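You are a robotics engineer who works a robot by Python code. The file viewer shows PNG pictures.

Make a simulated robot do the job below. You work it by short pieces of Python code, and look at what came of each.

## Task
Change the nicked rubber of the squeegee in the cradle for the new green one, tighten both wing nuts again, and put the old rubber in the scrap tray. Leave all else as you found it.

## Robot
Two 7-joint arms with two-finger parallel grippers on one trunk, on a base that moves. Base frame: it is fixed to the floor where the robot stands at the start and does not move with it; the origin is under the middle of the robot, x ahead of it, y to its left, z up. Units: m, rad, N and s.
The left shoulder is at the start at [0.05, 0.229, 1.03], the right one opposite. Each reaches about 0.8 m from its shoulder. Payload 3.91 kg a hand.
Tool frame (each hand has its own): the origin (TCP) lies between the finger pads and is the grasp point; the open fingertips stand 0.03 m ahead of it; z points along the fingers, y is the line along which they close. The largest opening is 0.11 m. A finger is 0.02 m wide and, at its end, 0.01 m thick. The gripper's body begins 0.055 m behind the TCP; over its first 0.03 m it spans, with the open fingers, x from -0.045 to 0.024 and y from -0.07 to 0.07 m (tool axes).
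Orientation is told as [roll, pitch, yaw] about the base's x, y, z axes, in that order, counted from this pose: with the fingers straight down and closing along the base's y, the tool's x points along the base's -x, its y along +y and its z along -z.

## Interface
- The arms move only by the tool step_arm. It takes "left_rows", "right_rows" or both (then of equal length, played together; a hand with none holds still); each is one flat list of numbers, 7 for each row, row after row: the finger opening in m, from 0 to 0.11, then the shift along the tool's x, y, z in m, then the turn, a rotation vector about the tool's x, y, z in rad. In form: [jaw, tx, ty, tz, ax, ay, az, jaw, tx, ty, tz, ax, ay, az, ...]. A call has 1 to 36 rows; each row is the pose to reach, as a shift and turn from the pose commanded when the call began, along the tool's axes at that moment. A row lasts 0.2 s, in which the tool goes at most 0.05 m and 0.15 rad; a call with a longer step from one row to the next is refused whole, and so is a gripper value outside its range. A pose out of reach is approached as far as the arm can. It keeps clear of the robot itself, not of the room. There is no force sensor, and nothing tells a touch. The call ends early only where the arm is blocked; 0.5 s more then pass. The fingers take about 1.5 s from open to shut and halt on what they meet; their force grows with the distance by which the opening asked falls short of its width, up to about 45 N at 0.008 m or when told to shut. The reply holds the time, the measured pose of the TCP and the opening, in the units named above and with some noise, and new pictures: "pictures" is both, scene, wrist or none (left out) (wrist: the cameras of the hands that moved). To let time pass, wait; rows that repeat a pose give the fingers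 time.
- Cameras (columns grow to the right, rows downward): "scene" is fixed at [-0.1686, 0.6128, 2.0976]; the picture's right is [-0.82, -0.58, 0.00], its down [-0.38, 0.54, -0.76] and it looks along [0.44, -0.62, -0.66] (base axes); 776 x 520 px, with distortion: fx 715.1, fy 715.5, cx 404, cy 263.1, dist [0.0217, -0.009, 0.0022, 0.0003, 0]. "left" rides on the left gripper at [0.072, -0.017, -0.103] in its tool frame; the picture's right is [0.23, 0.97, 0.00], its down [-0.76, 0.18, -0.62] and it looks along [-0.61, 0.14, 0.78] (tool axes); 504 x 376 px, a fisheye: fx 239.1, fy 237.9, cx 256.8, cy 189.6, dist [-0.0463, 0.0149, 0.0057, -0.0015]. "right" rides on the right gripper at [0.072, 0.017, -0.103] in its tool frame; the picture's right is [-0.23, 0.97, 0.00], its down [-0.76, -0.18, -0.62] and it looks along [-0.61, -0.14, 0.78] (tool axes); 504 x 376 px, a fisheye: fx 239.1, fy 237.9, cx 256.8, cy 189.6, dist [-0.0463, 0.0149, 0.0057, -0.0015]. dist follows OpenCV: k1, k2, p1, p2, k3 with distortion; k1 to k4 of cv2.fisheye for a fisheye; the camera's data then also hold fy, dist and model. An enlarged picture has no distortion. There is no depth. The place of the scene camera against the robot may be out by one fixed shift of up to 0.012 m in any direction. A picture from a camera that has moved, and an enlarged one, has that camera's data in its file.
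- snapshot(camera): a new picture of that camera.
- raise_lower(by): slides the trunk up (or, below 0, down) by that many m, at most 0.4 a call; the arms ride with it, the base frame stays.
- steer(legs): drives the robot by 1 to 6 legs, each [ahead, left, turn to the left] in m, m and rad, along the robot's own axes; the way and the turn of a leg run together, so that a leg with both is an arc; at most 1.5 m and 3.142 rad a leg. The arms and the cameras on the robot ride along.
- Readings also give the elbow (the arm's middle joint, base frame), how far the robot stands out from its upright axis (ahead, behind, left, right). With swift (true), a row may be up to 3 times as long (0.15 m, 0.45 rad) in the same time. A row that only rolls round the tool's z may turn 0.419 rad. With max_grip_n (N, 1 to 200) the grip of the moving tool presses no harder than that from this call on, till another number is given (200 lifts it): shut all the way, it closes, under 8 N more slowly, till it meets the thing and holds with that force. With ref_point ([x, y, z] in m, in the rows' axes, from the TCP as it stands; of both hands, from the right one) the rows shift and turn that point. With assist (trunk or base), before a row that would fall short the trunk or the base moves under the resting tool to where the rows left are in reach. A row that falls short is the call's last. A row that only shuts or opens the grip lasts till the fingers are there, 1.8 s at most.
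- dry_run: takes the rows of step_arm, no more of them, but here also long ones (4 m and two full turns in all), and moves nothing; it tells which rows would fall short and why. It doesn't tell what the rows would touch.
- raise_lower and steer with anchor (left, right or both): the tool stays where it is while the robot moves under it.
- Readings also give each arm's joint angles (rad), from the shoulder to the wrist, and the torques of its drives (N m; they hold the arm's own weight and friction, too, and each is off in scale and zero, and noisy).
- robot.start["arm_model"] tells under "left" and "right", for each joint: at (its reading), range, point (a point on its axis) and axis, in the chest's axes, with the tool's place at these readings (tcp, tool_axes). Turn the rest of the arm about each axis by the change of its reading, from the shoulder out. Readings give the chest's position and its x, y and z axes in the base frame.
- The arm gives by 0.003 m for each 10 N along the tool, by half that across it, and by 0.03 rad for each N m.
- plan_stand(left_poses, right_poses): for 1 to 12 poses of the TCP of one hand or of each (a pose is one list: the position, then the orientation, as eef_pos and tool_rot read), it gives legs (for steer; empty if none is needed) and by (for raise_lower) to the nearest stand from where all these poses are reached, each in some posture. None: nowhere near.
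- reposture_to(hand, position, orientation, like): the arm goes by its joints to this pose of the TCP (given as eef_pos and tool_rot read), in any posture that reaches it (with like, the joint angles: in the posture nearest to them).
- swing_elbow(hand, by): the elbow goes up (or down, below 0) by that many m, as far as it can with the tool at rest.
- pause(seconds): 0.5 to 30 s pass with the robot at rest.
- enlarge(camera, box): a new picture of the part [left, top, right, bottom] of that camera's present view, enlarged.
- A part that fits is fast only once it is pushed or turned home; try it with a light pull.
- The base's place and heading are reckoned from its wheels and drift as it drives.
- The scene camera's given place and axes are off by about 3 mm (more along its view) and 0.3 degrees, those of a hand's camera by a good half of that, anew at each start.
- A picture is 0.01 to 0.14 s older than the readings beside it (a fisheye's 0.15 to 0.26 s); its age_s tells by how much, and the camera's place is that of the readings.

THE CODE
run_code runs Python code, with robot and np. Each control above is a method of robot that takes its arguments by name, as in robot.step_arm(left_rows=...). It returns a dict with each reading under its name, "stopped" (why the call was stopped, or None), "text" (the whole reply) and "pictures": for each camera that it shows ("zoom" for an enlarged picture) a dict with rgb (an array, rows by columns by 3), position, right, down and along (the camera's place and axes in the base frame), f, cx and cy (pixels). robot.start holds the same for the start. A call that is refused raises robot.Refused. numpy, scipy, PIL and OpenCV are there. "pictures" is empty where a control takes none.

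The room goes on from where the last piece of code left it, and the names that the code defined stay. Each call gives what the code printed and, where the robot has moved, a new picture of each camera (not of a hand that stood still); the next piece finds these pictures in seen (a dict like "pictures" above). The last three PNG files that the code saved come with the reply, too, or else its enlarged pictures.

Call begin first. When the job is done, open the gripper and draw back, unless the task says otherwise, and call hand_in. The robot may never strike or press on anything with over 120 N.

Request:
begin()

```text
The code runs in /workdir/runs/start0.
clock: 0.0
left_eef_pos: [0.3524, -0.0092, 1.0382]
left_tool_rot: [0.0, -0.001, 0.003]
left_gripper_width: 0.11
left_joint angles: [1.805, 0.182, -1.176, 1.7, -1.265, 1.96, -1.517]
left_joint torques: [10.79, 0.81, 4.14, -1.21, -0.05, 0.1, 0.16]
left_elbow: [0.3471, 0.2653, 1.1099]
right_eef_pos: [0.3326, -0.4938, 1.0497]
right_tool_rot: [-0.001, 0.001, -0.002]
right_gripper_width: 0.1102
right_joint angles: [0.216, 2.047, 0.019, 1.667, 2.068, -1.758, 0.096]
right_joint torques: [5.02, 10.23, 5.8, -2.49, -0.05, 0.01, -0.05]
right_elbow: [0.04, -0.5036, 1.1712]
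trunk travel left (down, up): [-0.25, 0.253]
robot x, y, heading: [-0.0018, -0.0019, 0.006]
stands out: [0.413, 0.295, 0.326, 0.567]
chest position: [-0.0004, 0.0007, 1.0295]
chest axes: [[1.0, 0.0, 0.0], [0.0, 1.0, 0.0], [0.0, 0.0, 1.0]]
at 0 s; pictures: scene, right, left
```

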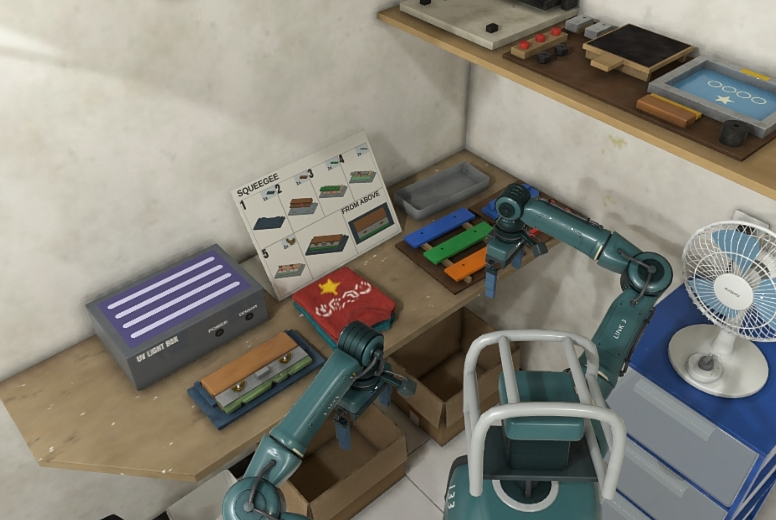

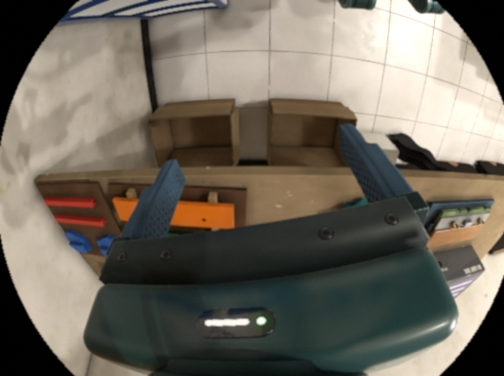

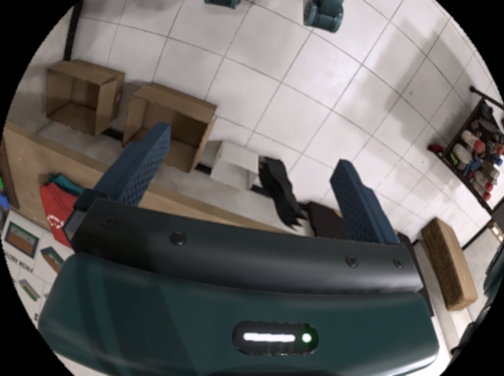

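```python
from PIL import Image
import os
print(robot.start.keys())
print(robot.start['arm_model'])
def save(p,name):
    Image.fromarray(p['rgb']).save(name)
for i,b in enumerate([[225,125,410,305],[180,315,335,435],[385,150,565,295]]):
    r=robot.enlarge(camera='scene',box=b)
    p=r['pictures']['zoom']
    print({k:v for k,v in p.items() if k!='rgb'},p['rgb'].shape)
    save(p,f'z{i}.png')
```

```text
dict_keys(['stopped', 'text', 'clock', 'left_eef_pos', 'left_tool_rot', 'left_gripper_width', 'left_joint angles', 'left_joint torques', 'left_elbow', 'right_eef_pos', 'right_tool_rot', 'right_gripper_width', 'right_joint angles', 'right_joint torques', 'right_elbow', 'trunk travel left (down, up)', 'robot x, y, heading', 'stands out', 'chest position', 'chest axes', 'pictures', 'arm_model'])
{'left': {'at': [1.8045, 0.18186, -1.17705, 1.6996, -1.26501, 1.96, -1.51669], 'range': [[-1.15192, 2.96706], [-0.40143, 2.56563], [-2.56563, 2.56563], [0.03491, 2.51327], [-2.86234, 2.86234], [-2.00713, 2.00713], [-3.00197, 3.00197]], 'point': [[0.05, 0.1646, 0.0], [0.05, 0.229, 0.0], [0.139, 0.2458, 0.0212], [0.3481, 0.2669, 0.0788], [0.3624, 0.1794, 0.1208], [0.3522, -0.009, 0.1982], [0.3523, -0.009, 0.1432]], 'axis': [[0.0, -1.0, 0.0], [-0.2315, 0.0, 0.9728], [-0.9568, -0.1808, -0.2277], [0.2813, -0.3774, -0.8823], [0.05, 0.9239, -0.3793], [0.9985, -0.0539, 0.0003], [-0.0003, -0.0002, 1.0]], 'slides': [False, False, False, False, False, False, False], 'tcp': [0.3523, -0.009, 0.0082], 'tool_axes': [[-1.0, -0.0001, -0.0003], [-0.0001, 1.0, 0.0002], [0.0003, 0.0002, -1.0]]}, 'right': {'at': [0.2159, 2.04692, 0.0192, 1.66749, 2.06734, -1.75842, 0.09652], 'range': [[-1.15192, 2.96706], [-0.40143, 2.56563], [-2.56563, 2.56563], [0.03491, 2.51327], [-2.86234, 2.86234], [-2.00713, 2.00713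], [-3.00197, 3.00197]], 'point': [[0.05, -0.1646, 0.0], [0.05, -0.229, 0.0], [0.0409, -0.3117, 0.0416], [0.039, -0.5043, 0.1434], [0.1328, -0.5129, 0.1707], [0.3323, -0.4937, 0.2088], [0.3323, -0.4937, 0.1538]], 'axis': [[0.0, -1.0, 0.0], [-0.9768, 0.0, -0.2142], [-0.0982, -0.8887, 0.4478], [-0.2091, 0.4583, 0.8638], [0.9779, 0.0945, 0.1866], [0.0962, -0.9954, -0.0001], [0.0001, 0.0002, -1.0]], 'slides': [False, False, False, False, False, False, False], 'tcp': [0.3323, -0.4936, 0.0188], 'tool_axes': [[-1.0, 0.0002, -0.0001], [0.0002, 1.0, 0.0002], [0.0001, 0.0002, -1.0]]}}
{'position': array([-0.1686,  0.6128,  2.0976]), 'right': array([-0.8167, -0.5771,  0.    ]), 'down': array([-0.3783,  0.5353, -0.7552]), 'along': array([ 0.4358, -0.6168, -0.6555]), 'f': 2064.3, 'cx': 637.4, 'cy': 398.6, 'age_s': 0.034} (519, 776, 3)
{'position': array([-0.1686,  0.6128,  2.0976]), 'right': array([-0.8167, -0.5771,  0.    ]), 'down': array([-0.3783,  0.5353, -0.7552]), 'along': array([ 0.4358, -0.6168, -0.6555]), 'f': 3105.0, 'cx': 1022.6, 'cy': -224.3, 'age_s': 0.034} (519, 776, 3)
{'position': array([-0.1686,  0.6128,  2.0976]), 'right': array([-0.8167, -0.5771,  0.    ]), 'down': array([-0.3783,  0.5353, -0.7552]), 'along': array([ 0.4358, -0.6168, -0.6555]), 'f': 2562.7, 'cx': 133.9, 'cy': 405.3, 'age_s': 0.034} (519, 776, 3)
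at 0 s; pictures: z0.png, z1.png, z2.png
```

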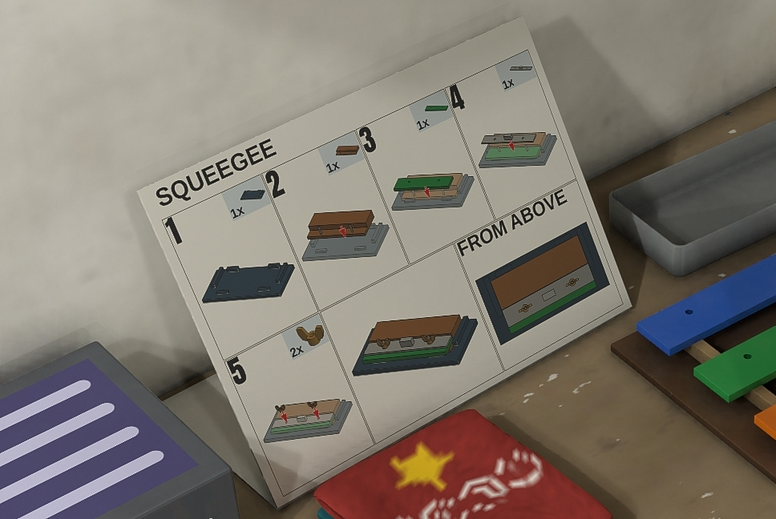

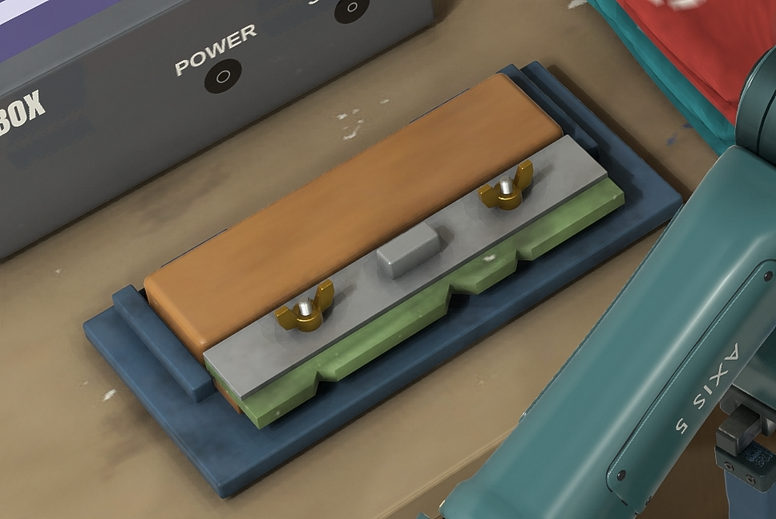

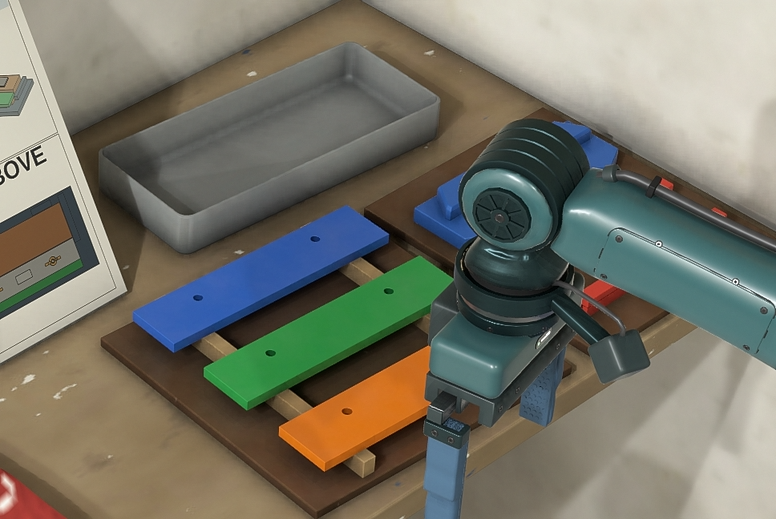

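```python
lib = r'''
import numpy as np, cv2, time
from PIL import Image, ImageDraw
from scipy.spatial.transform import Rotation as Rot
R0=np.diag([-1.,1.,-1.])
def rpy2R(r): return Rot.from_euler('xyz',r).as_matrix()@R0
def R2rpy(R): return Rot.from_matrix(R@R0).as_euler('xyz')
def save(p,name):
    Image.fromarray(p['rgb'] if isinstance(p,dict) else p).save(name)
def camK(p):
    return np.array([[p['f'],0,p['cx']],[0,p.get('fy',p['f']),p['cy']],[0,0,1.]])
def camR(p):
    M=np.array([p['right'],p['down'],p['along']],float).T
    u,s,vt=np.linalg.svd(M); return u@vt
def ray(p,uv):
    uv=np.array(uv,float).reshape(-1,1,2); K=camK(p)
    if 'dist' in p and p['dist'] is not None:
        if 'fish' in str(p.get('model','')):
            n=cv2.fisheye.undistortPoints(uv,K,np.array(p['dist'],float))
        else: n=cv2.undistortPoints(uv,K,np.array(p['dist'],float))
        n=n.reshape(-1,2)
    else:
        n=(uv.reshape(-1,2)-[K[0,2],K[1,2]])/[K[0,0],K[1,1]]
    d=np.c_[n,np.ones(len(n))]@camR(p).T
    d/=np.linalg.norm(d,axis=1)[:,None]
    return d[0] if len(d)==1 else d
def proj(p,X):
    X=np.array(X,float).reshape(-1,3); c=(X-p['position'])@camR(p); K=camK(p)
    if 'dist' in p and p['dist'] is not None:
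        if 'fish' in str(p.get('model','')):
            r=np.hypot(c[:,0],c[:,1]); th=np.arctan2(r,c[:,2]); k=p['dist']
            td=th*(1+k[0]*th**2+k[1]*th**4+k[2]*th**6+k[3]*th**8)
            n=c[:,:2]*(td/np.maximum(r,1e-12))[:,None]
            uv=n*[K[0,0],K[1,1]]+[K[0,2],K[1,2]]
        else:
            uv=cv2.projectPoints(c.reshape(-1,1,3),np.zeros(3),np.zeros(3),K,np.array(p['dist'],float))[0].reshape(-1,2)
    else:
        uv=c[:,:2]/c[:,2:]*[K[0,0],K[1,1]]+[K[0,2],K[1,2]]
    return uv[0] if len(uv)==1 else uv
def onz(p,uv,z):
    d=np.atleast_2d(ray(p,uv)); o=np.array(p['position'])
    X=o+d*((z-o[2])/d[:,2])[:,None]
    return X[0] if len(X)==1 else X
def tri(obs):
    A=np.zeros((3,3));b=np.zeros(3)
    for p,uv in obs:
        d=ray(p,uv);M=np.eye(3)-np.outer(d,d);A+=M;b+=M@p['position']
    X=np.linalg.solve(A,b)
    res=[np.linalg.norm(np.cross(X-p['position'],ray(p,uv))) for p,uv in obs]
    return X,np.array(res)
def ortho(p,c,half,z,res=0.0005,grid=0.01,yaw=0.0,lab=2):
    # top view on plane z: picture up = +x, picture right = -y
    hx,hy=half if hasattr(half,'__len__') else (half,half)
    nx=int(2*hx/res);ny=int(2*hy/res)
    xs=hx-(np.arange(nx))*res; ys=hy-(np.arange(ny))*res
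    Y,X=np.meshgrid(ys,xs)
    cs,sn=np.cos(yaw),np.sin(yaw)
    P=np.c_[(c[0]+cs*X-sn*Y).ravel(),(c[1]+sn*X+cs*Y).ravel(),np.full(X.size,z)]
    uv=proj(p,P).reshape(nx,ny,2).astype(np.float32)
    im=cv2.remap(p['rgb'],uv[...,0],uv[...,1],cv2.INTER_CUBIC)
    if grid:
        I=Image.fromarray(im);D=ImageDraw.Draw(I,'RGBA')
        c0=c if yaw==0 else (0,0)
        for k in range(int(np.ceil((c0[0]-hx)/grid)),int(np.floor((c0[0]+hx)/grid))+1):
            r=(c0[0]+hx-k*grid)/res; D.line([(0,r),(ny,r)],fill=(255,255,0,50))
            if k%lab==0: D.text((1,r-5),f'{k*grid:.3f}',fill=(255,255,0,255))
        for k in range(int(np.ceil((c0[1]-hy)/grid)),int(np.floor((c0[1]+hy)/grid))+1):
            r=(c0[1]+hy-k*grid)/res; D.line([(r,0),(r,nx)],fill=(255,255,0,50))
            if k%lab==0: D.text((r-14,1),f'{k*grid:.3f}',fill=(255,255,0,255))
        im=np.array(I)
    return im
np.set_printoptions(precision=4,suppress=True,linewidth=160)
'''
open('lib.py','w').write(lib); exec(lib)
P0=robot.start['pictures']
for k,p in P0.items(): print(k,{a:b for a,b in p.items() if a!='rgb'})
r=robot.enlarge(camera='right',box=[380,150,504,260]); pr1=r['pictures']['zoom']; save(pr1,'z0.png')
r=robot.enlarge(camera='right',box=[20,150,260,280]); pr2=r['pictures']['zoom']; save(pr2,'z1.png')
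print({a:b for a,b in pr2.items() if a!='rgb'})
```

```text
scene {'position': array([-0.1686,  0.6128,  2.0976]), 'right': array([-0.8167, -0.5771,  0.    ]), 'down': array([-0.3783,  0.5353, -0.7552]), 'along': array([ 0.4358, -0.6168, -0.6555]), 'f': 715.1, 'cx': 404.0, 'cy': 263.1, 'fy': 715.5, 'dist': array([ 0.0217, -0.009 ,  0.0022,  0.0003,  0.    ]), 'model': 'radial', 'age_s': 0.034}
right {'position': array([ 0.2607, -0.4785,  1.1523]), 'right': array([0.2277, 0.9737, 0.0006]), 'down': array([ 0.7608, -0.1783,  0.6239]), 'along': array([ 0.6076, -0.1416, -0.7814]), 'f': 239.1, 'cx': 256.8, 'cy': 189.6, 'fy': 237.9, 'dist': array([-0.0463,  0.0149,  0.0057, -0.0015]), 'model': 'fisheye', 'age_s': 0.24}
left {'position': array([ 0.2792, -0.0261,  1.1419]), 'right': array([-0.2275,  0.9737,  0.0006]), 'down': array([0.7611, 0.1775, 0.6239]), 'along': array([ 0.6074,  0.1424, -0.7815]), 'f': 239.1, 'cx': 256.8, 'cy': 189.6, 'fy': 237.9, 'dist': array([-0.0463,  0.0149,  0.0057, -0.0015]), 'model': 'fisheye', 'age_s': 0.184}
{'position': array([ 0.2607, -0.4785,  1.1523]), 'right': array([0.2277, 0.9737, 0.0006]), 'down': array([ 0.7608, -0.1783,  0.6239]), 'along': array([ 0.6076, -0.1416, -0.7814]), 'f': 278.9, 'cx': 500.0, 'cy': 194.6, 'age_s': 0.24}
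at 0 s; pictures: z0.png, z1.png
```

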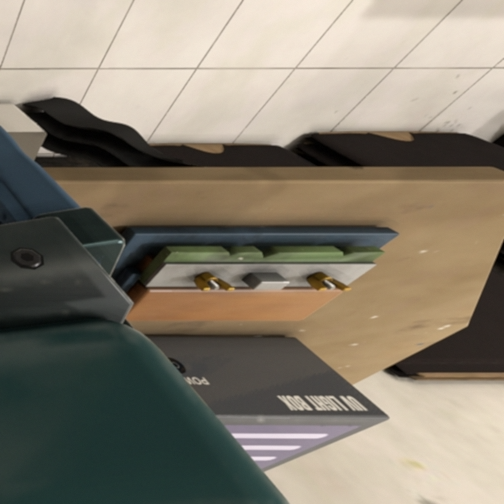

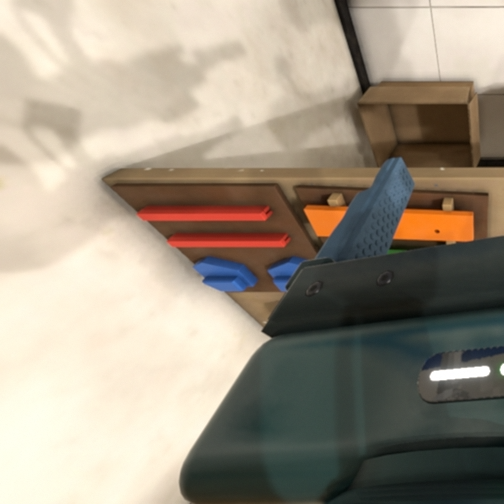

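```python
ps1=robot.enlarge(camera='scene',box=[180,315,335,435])['pictures']['zoom']
ps2=robot.enlarge(camera='scene',box=[385,150,565,295])['pictures']['zoom']
print('cradle corner',tri([(ps1,(222,489)),(pr1,(399,233))]))
print('nutL',tri([(ps1,(306,305)),(pr1,(332,289))]))
print('nutR',tri([(ps1,(506,184)),(pr1,(217,289))]))
print('orange hole',tri([(ps2,(347,411)),(pr2,(437,231))]))
S=P0['scene']
for z in [0.8]:
    save(ortho(S,(0.65,-0.4),(0.35,0.8),z,res=0.0012,grid=0.05,lab=2),'o.png')
```

```text
cradle corner (array([0.6718, 0.0954, 0.8584]), array([0.0035, 0.0035]))
nutL (array([0.6937, 0.0094, 0.8977]), array([0.005, 0.005]))
nutR (array([ 0.6671, -0.1069,  0.8973]), array([0.005, 0.005]))
orange hole (array([ 0.5201, -0.6303,  0.8706]), array([0.0036, 0.0036]))
at 0 s; pictures: o.png
```

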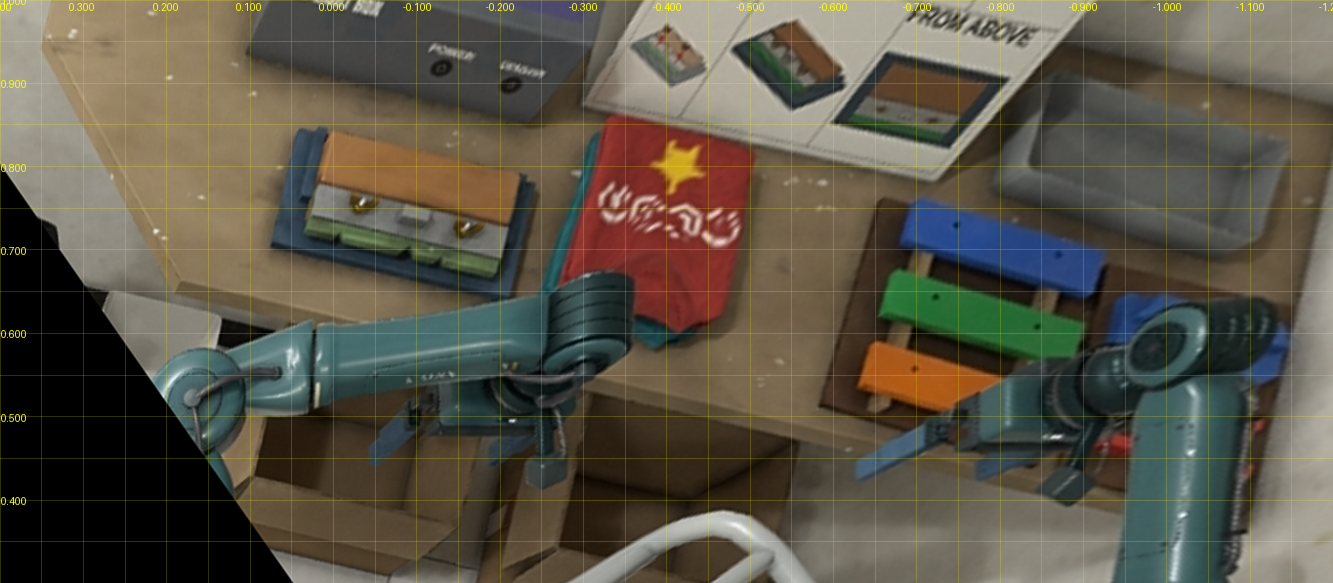

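```python
a=ortho(P0['left'],(0.4,-0.2),(0.7,0.9),0.0,res=0.002,grid=0.1,lab=1)
b=ortho(P0['right'],(0.4,-0.2),(0.7,0.9),0.0,res=0.002,grid=0.1,lab=1)
save(np.vstack([a,b]),'o1.png')
save(ortho(S,(0.3,-0.4),(0.7,0.9),0.85,res=0.0015,grid=0.1,lab=1),'o2.png')
r=robot.enlarge(camera='scene',box=[270,290,660,520]); ps3=r['pictures']['zoom']; save(ps3,'o3.png')
```

```text
at 0 s; pictures: o1.png, o2.png, o3.png
```

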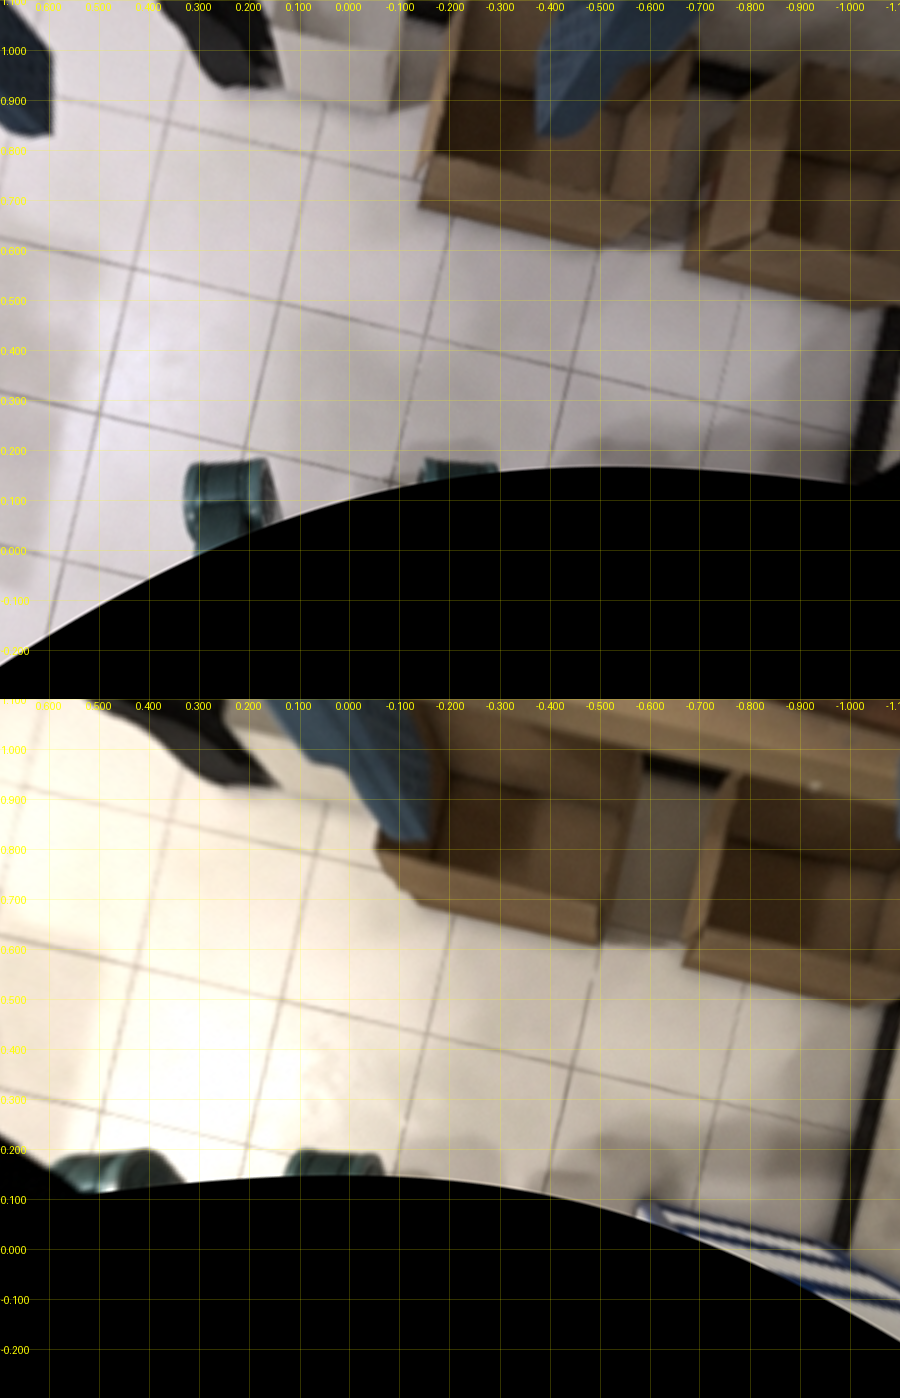

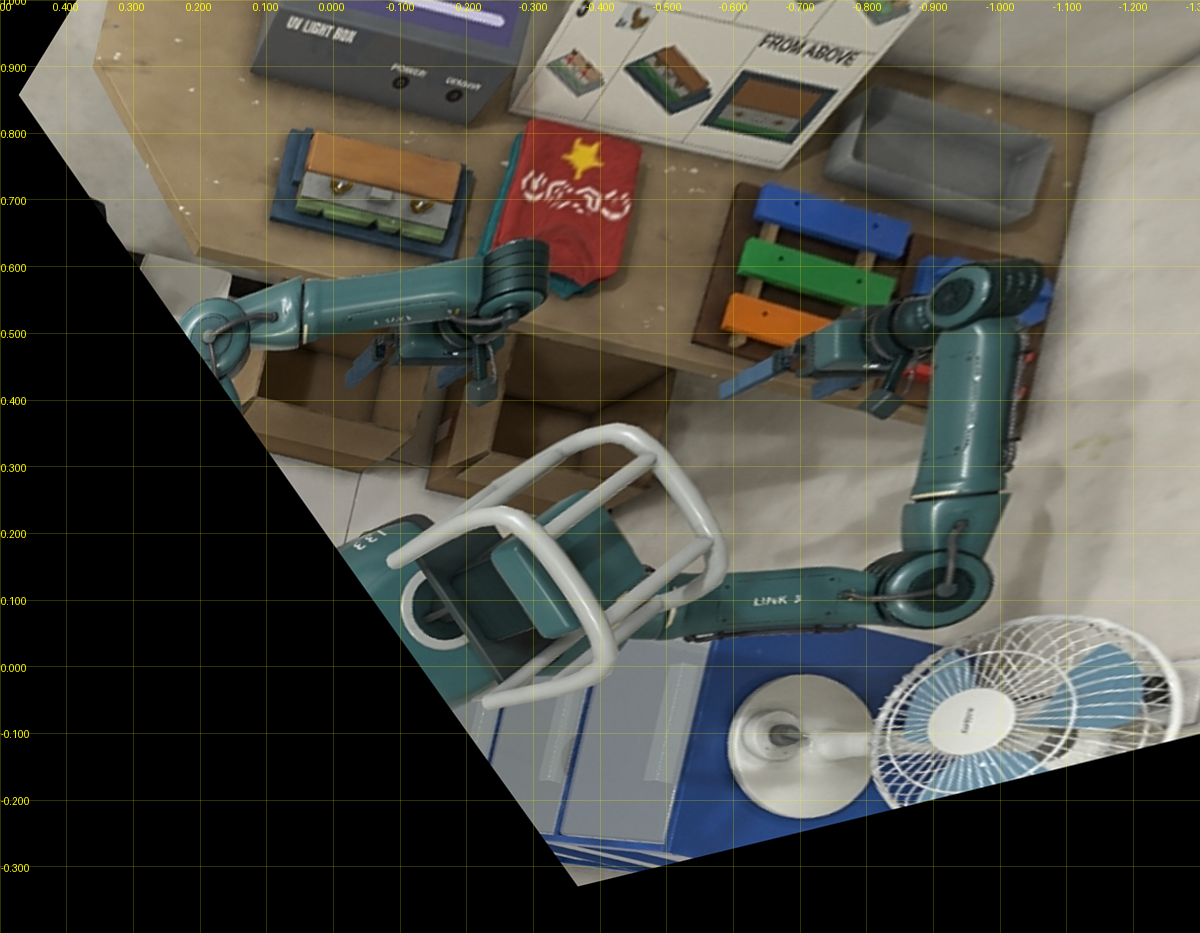

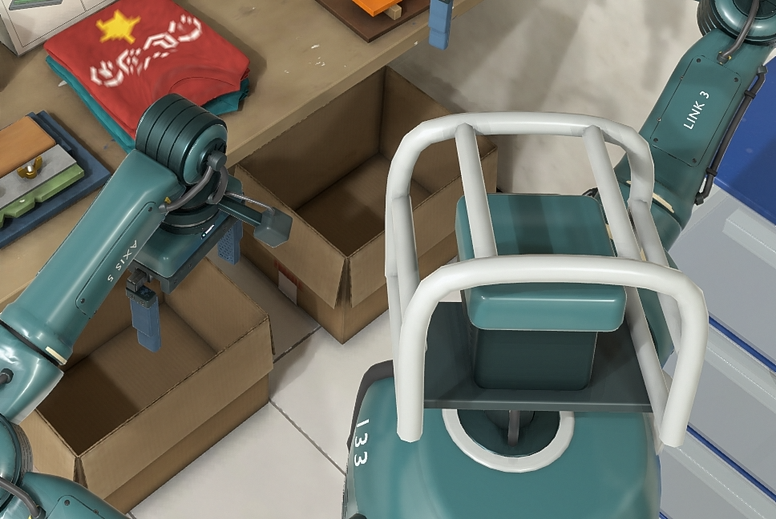

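```python
lib2 = r'''
ST={}
def upd(r):
    for k,v in r.items():
        if k not in('pictures','text'): ST[k]=v
    return r
def meas(h): return np.array(ST[h+'_eef_pos'],float), rpy2R(ST[h+'_tool_rot'])
CMD={}
JAW={'left':0.11,'right':0.11}
def sync(h=None):
    for x in ([h] if h else ['left','right']): CMD[x]=meas(x)
def show(h=None):
    for x in ([h] if h else ['left','right']):
        p,R=meas(x); pc,Rc=CMD[x]
        print(x,'pos',p,'rpy',np.array(ST[x+'_tool_rot']),'w',ST[x+'_gripper_width'],'err mm',np.round((p-pc)*1000,1),'rot',np.round(Rot.from_matrix(R@Rc.T).as_rotvec(),3))
        print('   q',np.array(ST[x+'_joint angles']),'tau',np.array(ST[x+'_joint torques']),'elb',np.array(ST[x+'_elbow']))
    print('   t',ST['clock'],'stopped',ST['stopped'],'base',ST['robot x, y, heading'],'chest',ST['chest position'])
def mkrows(h,poses):
    p0,Rc=CMD[h]; rows=[]
    for p,R,j in poses:
        rows+= [float(j)]+list(map(float,Rc.T@(p-p0)))+list(map(float,Rot.from_matrix(Rc.T@R).as_rotvec()))
    return rows
def interp(p0,Ra,p1,Rb,j,ds=0.03,da=0.12):
    rv=Rot.from_matrix(Ra.T@Rb).as_rotvec()
    n=max(1,int(np.ceil(max(np.linalg.norm(p1-p0)/ds,np.linalg.norm(rv)/da)-1e-9)))
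    return [(p0+(p1-p0)*k/n,Ra@Rot.from_rotvec(rv*k/n).as_matrix(),j) for k in range(1,n+1)]
def play(h,poses,**kw):
    r=None
    i=0
    while i<len(poses):
        ch=[]
        for ps in poses[i:i+36]:
            if np.linalg.norm(Rot.from_matrix(CMD[h][1].T@ps[1]).as_rotvec())>3.0 and ch: break
            ch.append(ps)
        r=upd(robot.step_arm(**{h+'_rows':mkrows(h,ch)},**kw))
        i+=len(ch)
        JAW[h]=ch[-1][2]
        if r['stopped']:
            print('STOPPED',r['stopped']); sync(h); return r
        CMD[h]=(ch[-1][0].copy(),ch[-1][1].copy())
    return r
def goto(h,p=None,R=None,j=None,ds=0.03,da=0.12,hold=0,**kw):
    p0,Ra=CMD[h]
    p=p0 if p is None else np.array(p,float); R=Ra if R is None else R; j=JAW[h] if j is None else j
    ps=interp(p0,Ra,p,R,j,ds,da); ps+= [ps[-1]]*hold
    return play(h,ps,**kw)
def dry(h,wps):
    r=robot.dry_run(**{h+'_rows':mkrows(h,[(np.array(p,float),R,JAW[h]) for p,R in wps])})
    return r['text']
def snap(c): return robot.snapshot(camera=c)['pictures'][c]
def zoom(c,box): return robot.enlarge(camera=c,box=[int(x) for x in box])['pictures']['zoom']
'''
open('lib2.py','w').write(lib2); exec(lib2)
upd(robot.start); sync()
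r=upd(robot.raise_lower(by=0.10))
r=upd(robot.steer(legs=[[0.15,0.10,-0.115],[0.12,0.04,-0.115]]))
print(r['text'])
sync(); show()
```

```text
clock: 4.5
left_eef_pos: [0.6184, 0.0187, 1.1394]
left_tool_rot: [0.0, 0.0, -0.235]
left_gripper_width: 0.11
left_joint angles: [1.803, 0.182, -1.176, 1.7, -1.265, 1.962, -1.517]
left_joint torques: [10.98, 0.85, 4.2, -1.24, -0.05, 0.13, 0.14]
left_elbow: [0.675, 0.2904, 1.2069]
right_eef_pos: [0.4882, -0.4467, 1.1495]
right_tool_rot: [0.0, 0.0, -0.235]
right_gripper_width: 0.1102
right_joint angles: [0.216, 2.047, 0.017, 1.667, 2.068, -1.758, 0.096]
right_joint torques: [4.73, 9.78, 5.81, -2.53, -0.05, 0.0, -0.03]
right_elbow: [0.1987, -0.39, 1.2742]
trunk travel left (down, up): [-0.35, 0.153]
robot x, y, heading: [0.2779, 0.1114, -0.233]
stands out: [0.413, 0.295, 0.326, 0.566]
chest position: [0.2794, 0.1118, 1.1287]
chest axes: [[0.9726, -0.2323, -0.0003], [0.2323, 0.9726, -0.0001], [0.0003, 0.0, 1.0]]
left pos [0.6184 0.0187 1.1394] rpy [ 0.     0.    -0.235] w 0.11 err mm [0. 0. 0.] rot [0. 0. 0.]
   q [ 1.803  0.182 -1.176  1.7   -1.265  1.962 -1.517] tau [10.98  0.85  4.2  -1.24 -0.05  0.13  0.14] elb [0.675  0.2904 1.2069]
right pos [ 0.4882 -0.4467  1.1495] rpy [ 0.     0.    -0.235] w 0.1102 err mm [0. 0. 0.] rot [0. 0. 0.]
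   q [ 0.216  2.047  0.017  1.667  2.068 -1.758  0.096] tau [ 4.73  9.78  5.81 -2.53 -0.05  0.   -0.03] elb [ 0.1987 -0.39    1.2742]
   t 4.5 stopped None base [0.2779, 0.1114, -0.233] chest [0.2794, 0.1118, 1.1287]
at 5 s; pictures: scene, right, left
```

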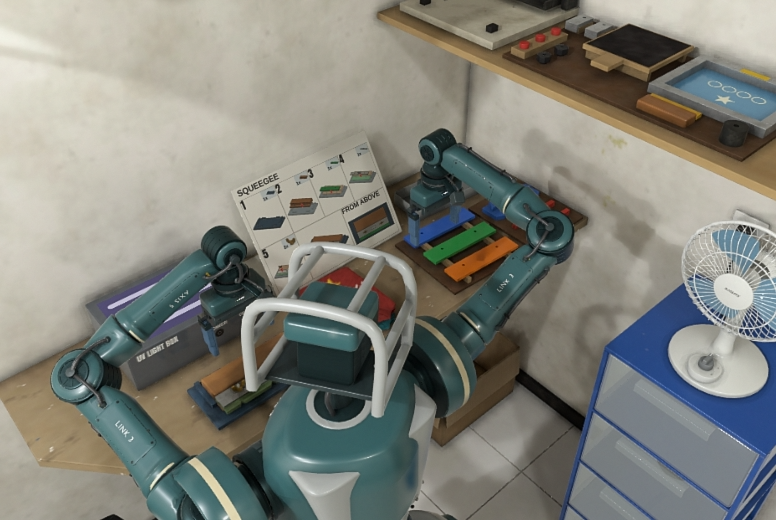

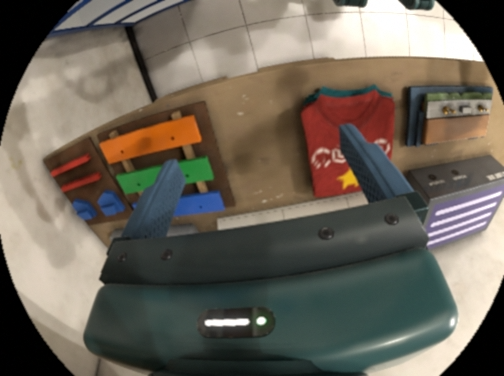

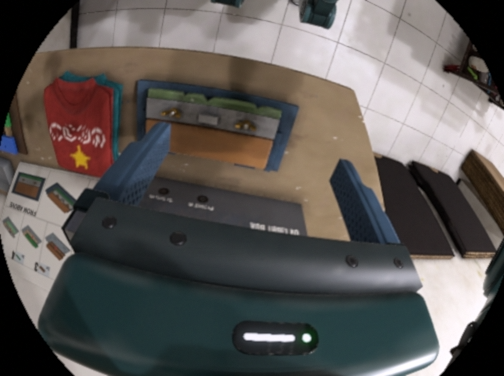

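```python
YAW=-0.233
U=np.array([np.cos(YAW),np.sin(YAW),0]);V=np.array([-np.sin(YAW),np.cos(YAW),0]);Z=np.array([0,0,1.])
def Rdown(yaw=0,pitch=0,roll=0): return rpy2R([roll,pitch,YAW+yaw])
def zoomat(c,X,half=45):
    p=snap(c); uv=proj(p,X)
    H,W=p['rgb'].shape[:2]
    hx,hy=(half if hasattr(half,'__len__') else (half,half))
    return zoom(c,[max(0,uv[0]-hx),max(0,uv[1]-hy),min(W,uv[0]+hx),min(H,uv[1]+hy)])
C=np.array([0.68,-0.049,0.89])
goto('left',C+Z*0.11-U*0.02,Rdown())
show('left')
A1=snap('left'); 
a1=zoomat('left',C+V*0.06,45); a2=zoomat('left',C-V*0.06,45); a0=zoomat('left',C,(160,80))
save(a1,'z0.png');save(a2,'z1.png');save(a0,'z2.png')
for p in (a1,a2,a0): print(p['f'],p['cx'],p['cy'],p['rgb'].shape)
```

```text
left pos [ 0.6604 -0.0417  0.9978] rpy [ 0.002  0.    -0.236] w 0.11 err mm [-0.1  2.7 -2.2] rot [ 0.002 -0.    -0.003]
   q [ 1.709  0.087 -1.545  1.555 -1.433  1.613 -1.67 ] tau [12.09  1.26  4.86 -0.4  -0.15  0.04  0.2 ] elb [0.6846 0.2564 1.1718]
   t 6.2 stopped None base [0.2784, 0.1115, -0.233] chest [0.2796, 0.1119, 1.1285]
1164.5 -35.3 511.0 (504, 504, 3)
1042.1 601.3 616.7 (504, 504, 3)
258.2 268.1 351.0 (504, 504, 3)
at 6 s; pictures: scene, left, z0.png, z1.png, z2.png
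```

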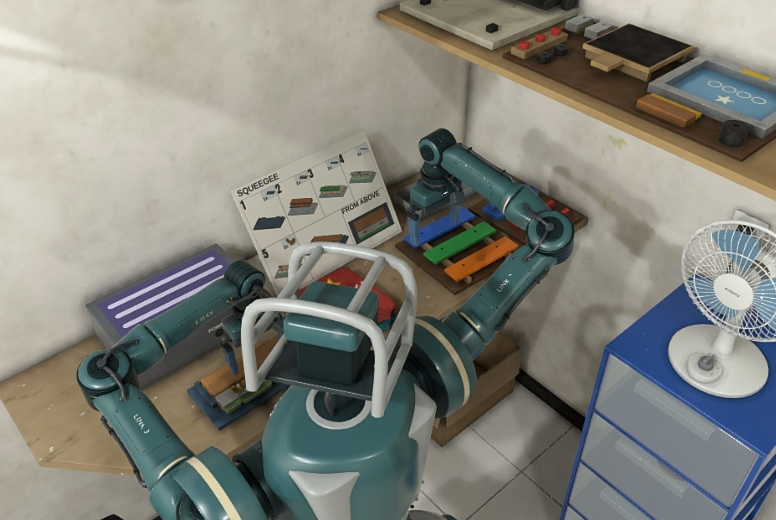

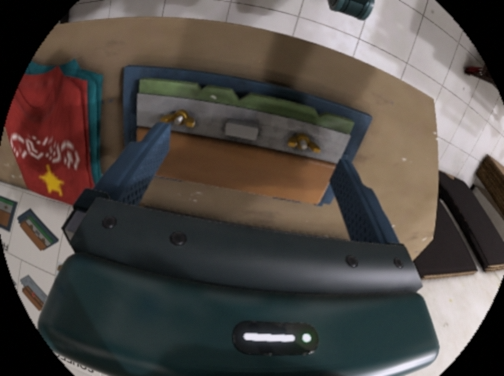

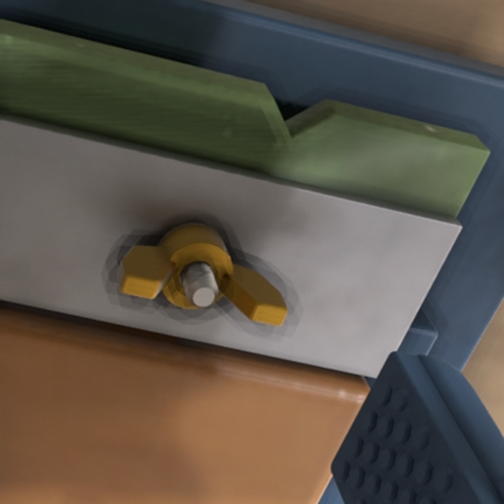

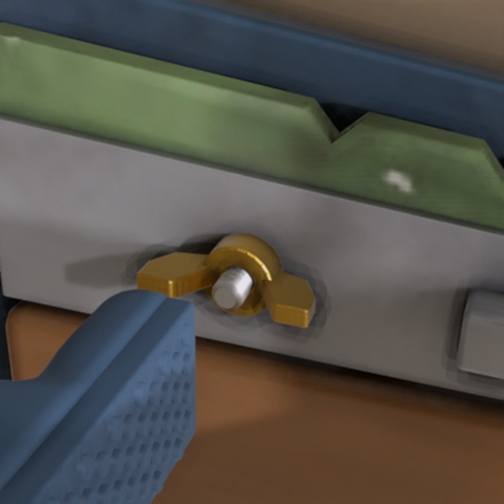

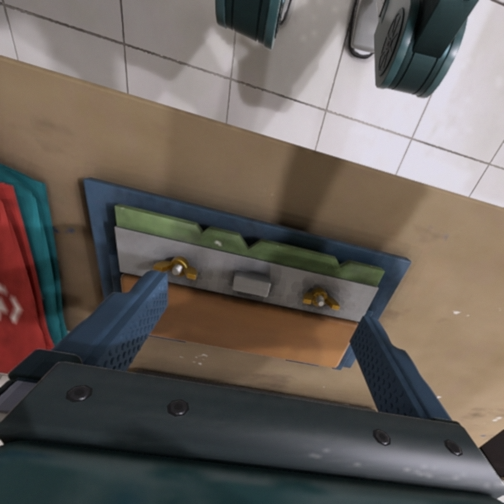

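```python
upd(robot.pause(seconds=0.5)); show('left')
views={}
def grab(name,h,pts,half=42):
    upd(robot.pause(seconds=0.5))
    views[name]=[zoomat(h,X,half) for X in pts]
    return views[name]
NL=np.array([0.6937,0.0094,0.8977]); NR=np.array([0.6671,-0.1069,0.8973])
views['a']=[a1,a2]
goto('left',C+Z*0.09+U*0.06,Rdown()); grab('b','left',[NL,NR]); show('left')
goto('left',C+Z*0.09+V*0.0,Rdown(np.pi/2)); grab('c','left',[NL,NR]); show('left')
def tile(ims,n=2):
    ims=[i['rgb'] if isinstance(i,dict) else i for i in ims]
    H=max(i.shape[0] for i in ims);W=max(i.shape[1] for i in ims)
    ims=[np.pad(i,((0,H-i.shape[0]),(0,W-i.shape[1]),(0,0))) for i in ims]
    while len(ims)%n: ims.append(np.zeros_like(ims[0]))
    return np.vstack([np.hstack(ims[k:k+n]) for k in range(0,len(ims),n)])
save(tile(views['b']),'z0.png');save(tile(views['c']),'z1.png')
```

```text
left pos [ 0.6604 -0.0414  0.9982] rpy [ 0.     0.    -0.236] w 0.11 err mm [-0.1  3.  -1.8] rot [ 0.     0.    -0.003]
   q [ 1.709  0.089 -1.545  1.559 -1.435  1.611 -1.669] tau [12.31  1.12  4.79 -0.51 -0.06  0.14  0.19] elb [0.679  0.2575 1.1718]
   t 6.7 stopped None base [0.2784, 0.1115, -0.233] chest [0.2797, 0.1119, 1.1284]
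left pos [ 0.739  -0.0613  0.9763] rpy [ 0.002  0.001 -0.234] w 0.11 err mm [ 0.6  1.6 -3.7] rot [ 0.002  0.001 -0.001]
   q [ 1.662  0.009 -1.58   1.204 -1.484  1.595 -1.944] tau [13.68  1.08  4.39 -0.11 -0.09  0.12  0.2 ] elb [0.6786 0.2368 1.1559]
   t 8.2 stopped None base [0.2784, 0.1115, -0.233] chest [0.2797, 0.1119, 1.1284]
left pos [ 0.6805 -0.0476  0.9785] rpy [-0.003  0.002  1.34 ] w 0.11 err mm [ 0.5  1.4 -1.5] rot [-0.003 -0.002  0.002]
   q [ 1.712  0.075 -1.625  1.482 -1.429  1.538 -0.166] tau [11.97  0.24  4.84 -0.68 -0.1   0.1   0.13] elb [0.6826 0.2551 1.1756]
   t 11.9 stopped None base [0.2784, 0.1115, -0.233] chest [0.2785, 0.1098, 1.1331]
at 12 s; pictures: scene, left, z0.png, z1.png
```

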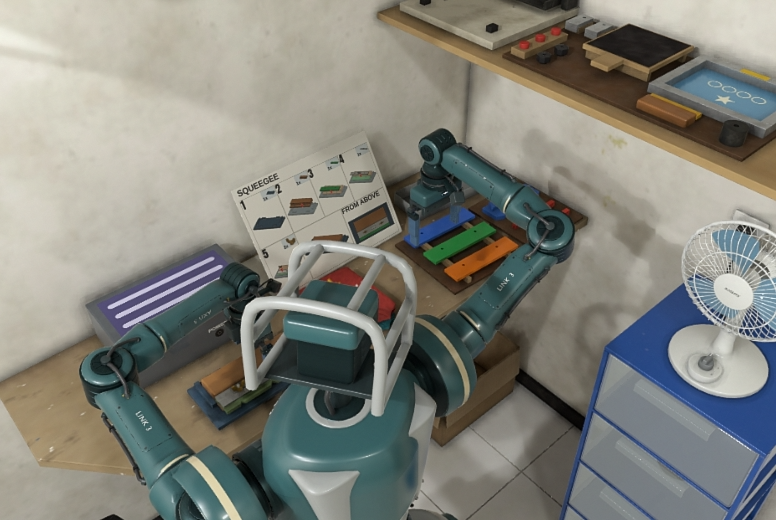

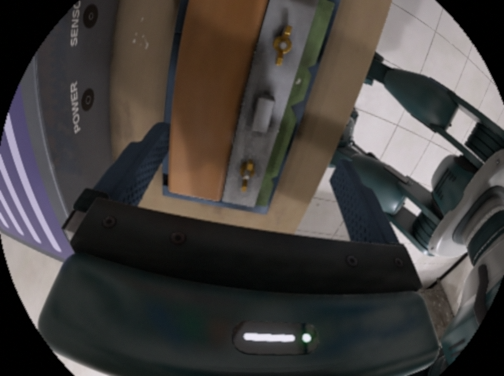

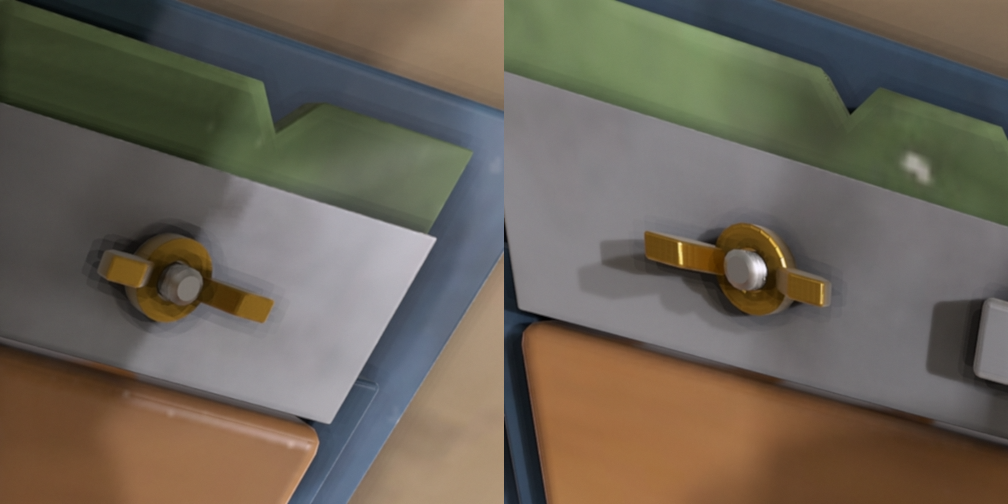

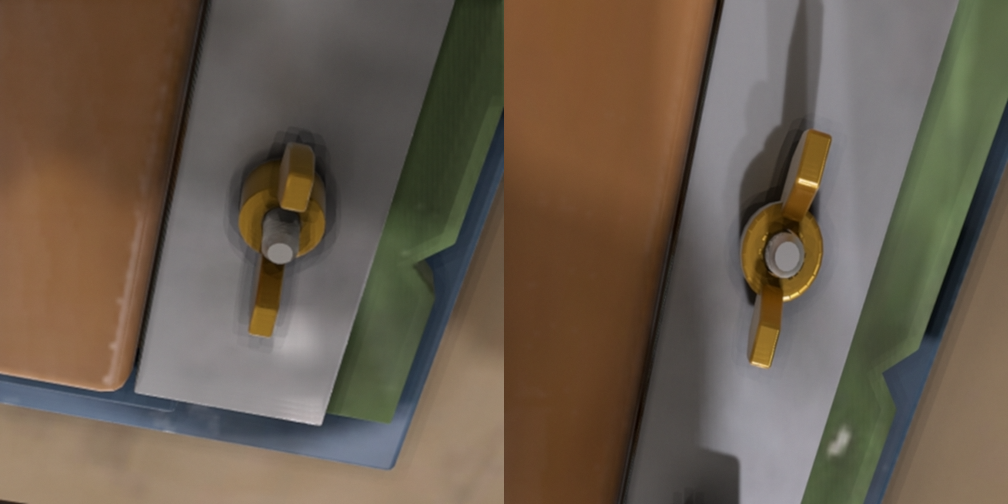

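```python
def uv_(X): return np.array([X@U,X@V,X[2]])
def W(u,v,z): return U*u+V*v+Z*z
def T(name,obs):
    X,res=tri([(views[k][i],uv) for k,i,uv in obs]); print(name,X,'uvz',uv_(X),'res',np.round(res*1000,2)); return X
SL=T('studL',[('a',0,(203,297)),('b',0,(185,287)),('c',0,(279,253))])
SR=T('studR',[('a',1,(227,297)),('b',1,(234,270)),('c',1,(283,256))])
T('strip near L',[('a',0,(461,225)),('b',0,(436,238)),('c',0,(321,425))])
T('strip far L',[('a',0,(377,378)),('b',0,(331,423)),('c',0,(135,393))])
T('rubber near L',[('a',0,(489,151)),('b',0,(473,152)),('c',0,(388,421))])
T('handle corner',[('a',0,(362,400)),('b',0,(313,443)),('c',0,(113,383))])
T('wing L out top',[('a',0,(268,315)),('b',0,(257,307)),('c',0,(263,322))])
T('wing L in top',[('a',0,(140,287)),('b',0,(124,268)),('c',0,(294,196))])
T('cradle corner',[('b',0,(560,130)),('c',0,(393,468))])
print(np.linalg.norm(SL-SR),np.arctan2(-(SL-SR)[0],(SL-SR)[1]))
```

```text
studL [0.6892 0.0011 0.9077] uvz [0.6703 0.1602 0.9077] res [0.12 0.33 0.45]
studR [ 0.6614 -0.114   0.9068] uvz [0.6699 0.0418 0.9068] res [0.2  0.18 0.09]
strip near L [0.6834 0.0532 0.8905] uvz [0.6527 0.2096 0.8905] res [0.42 0.17 0.26]
strip far L [0.7174 0.0443 0.8916] uvz [0.6878 0.2087 0.8916] res [0.69 0.58 0.36]
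rubber near L [0.6705 0.0568 0.8857] uvz [0.6393 0.2101 0.8857] res [0.37 0.36 0.23]
handle corner [0.7212 0.0411 0.8932] uvz [0.6922 0.2065 0.8932] res [0.25 0.53 0.35]
wing L out top [0.692  0.0136 0.9095] uvz [0.6702 0.173  0.9095] res [0.48 0.5  0.32]
wing L in top [ 0.6861 -0.0109  0.9096] uvz [0.6701 0.1478 0.9096] res [0.26 0.65 0.9 ]
cradle corner [0.6682 0.0789 0.8758] uvz [0.6319 0.231  0.8758] res [0.79 0.79]
0.11839119859476495 -0.23649953155991568
at 12 s; pictures: none, as the robot has not moved
```

```python
def Robs(az,dip):
    # tool pointing in horizontal direction az (from U, to the left), dipped by dip below horizontal, camera underneath
    return Rot.from_euler('z',YAW+az).as_matrix()@Rot.from_euler('y',-(np.pi/2-dip)).as_matrix()@R0
az=np.radians(60); Ro=Robs(az,np.radians(50)); print(Ro)
d=U*np.cos(az)+V*np.sin(az)
po=SR-d*0.15; po[2]=0.945
sync('right')
print(dry('right',[(po+Z*0.1,Ro),(po,Ro)]))
```

```text
[[-0.5259 -0.7272  0.4412]
 [-0.557   0.6865  0.4674]
 [-0.6428  0.     -0.766 ]]
every row is in reach
at 12 s; pictures: scene
```

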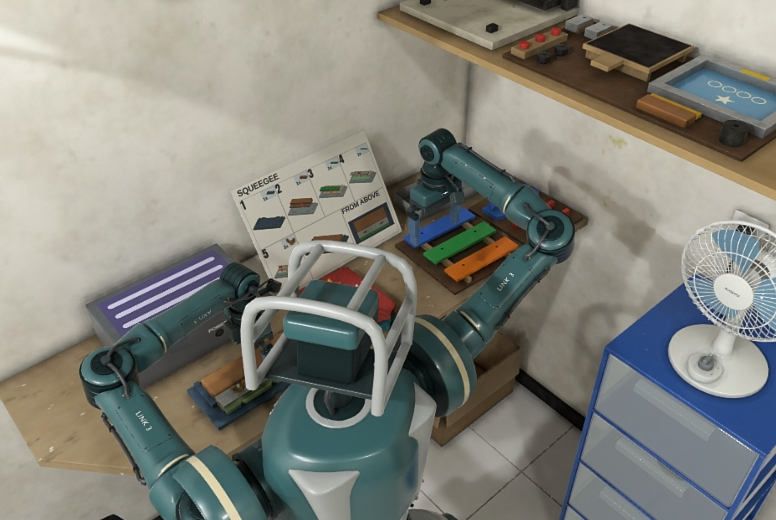

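```python
goto('left',SL+Z*0.08,Rdown(0)); 
goto('right',po+Z*0.1,Ro,ds=0.04); goto('right',po,Ro); upd(robot.pause(seconds=0.5)); show()
views['s']=[zoomat('right',SL,42),zoomat('right',SR,42)]
save(tile(views['s']),'z0.png')
```

```text
left pos [0.6895 0.0037 0.9864] rpy [-0.003  0.    -0.233] w 0.11 err mm [ 0.3  2.6 -1.3] rot [-0.003  0.001 -0.   ]
   q [ 1.672  0.239 -1.555  1.639 -1.47   1.602 -1.737] tau [12.13  0.2   4.8  -0.41 -0.06  0.11  0.18] elb [0.6893 0.3014 1.1685]
right pos [ 0.5585 -0.221   0.9434] rpy [ 0.001 -0.696  0.81 ] w 0.1102 err mm [ 0.1  2.1 -1.6] rot [-0.001  0.002 -0.004]
   q [ 0.595  1.67  -0.812  2.335  1.81  -0.721 -0.511] tau [5.21 6.78 5.69 0.65 0.13 0.52 0.02] elb [ 0.2032 -0.4251  1.1534]
   t 19.6 stopped None base [0.2784, 0.1115, -0.233] chest [0.2785, 0.1098, 1.1331]
at 20 s; pictures: scene, right, left, z0.png
```

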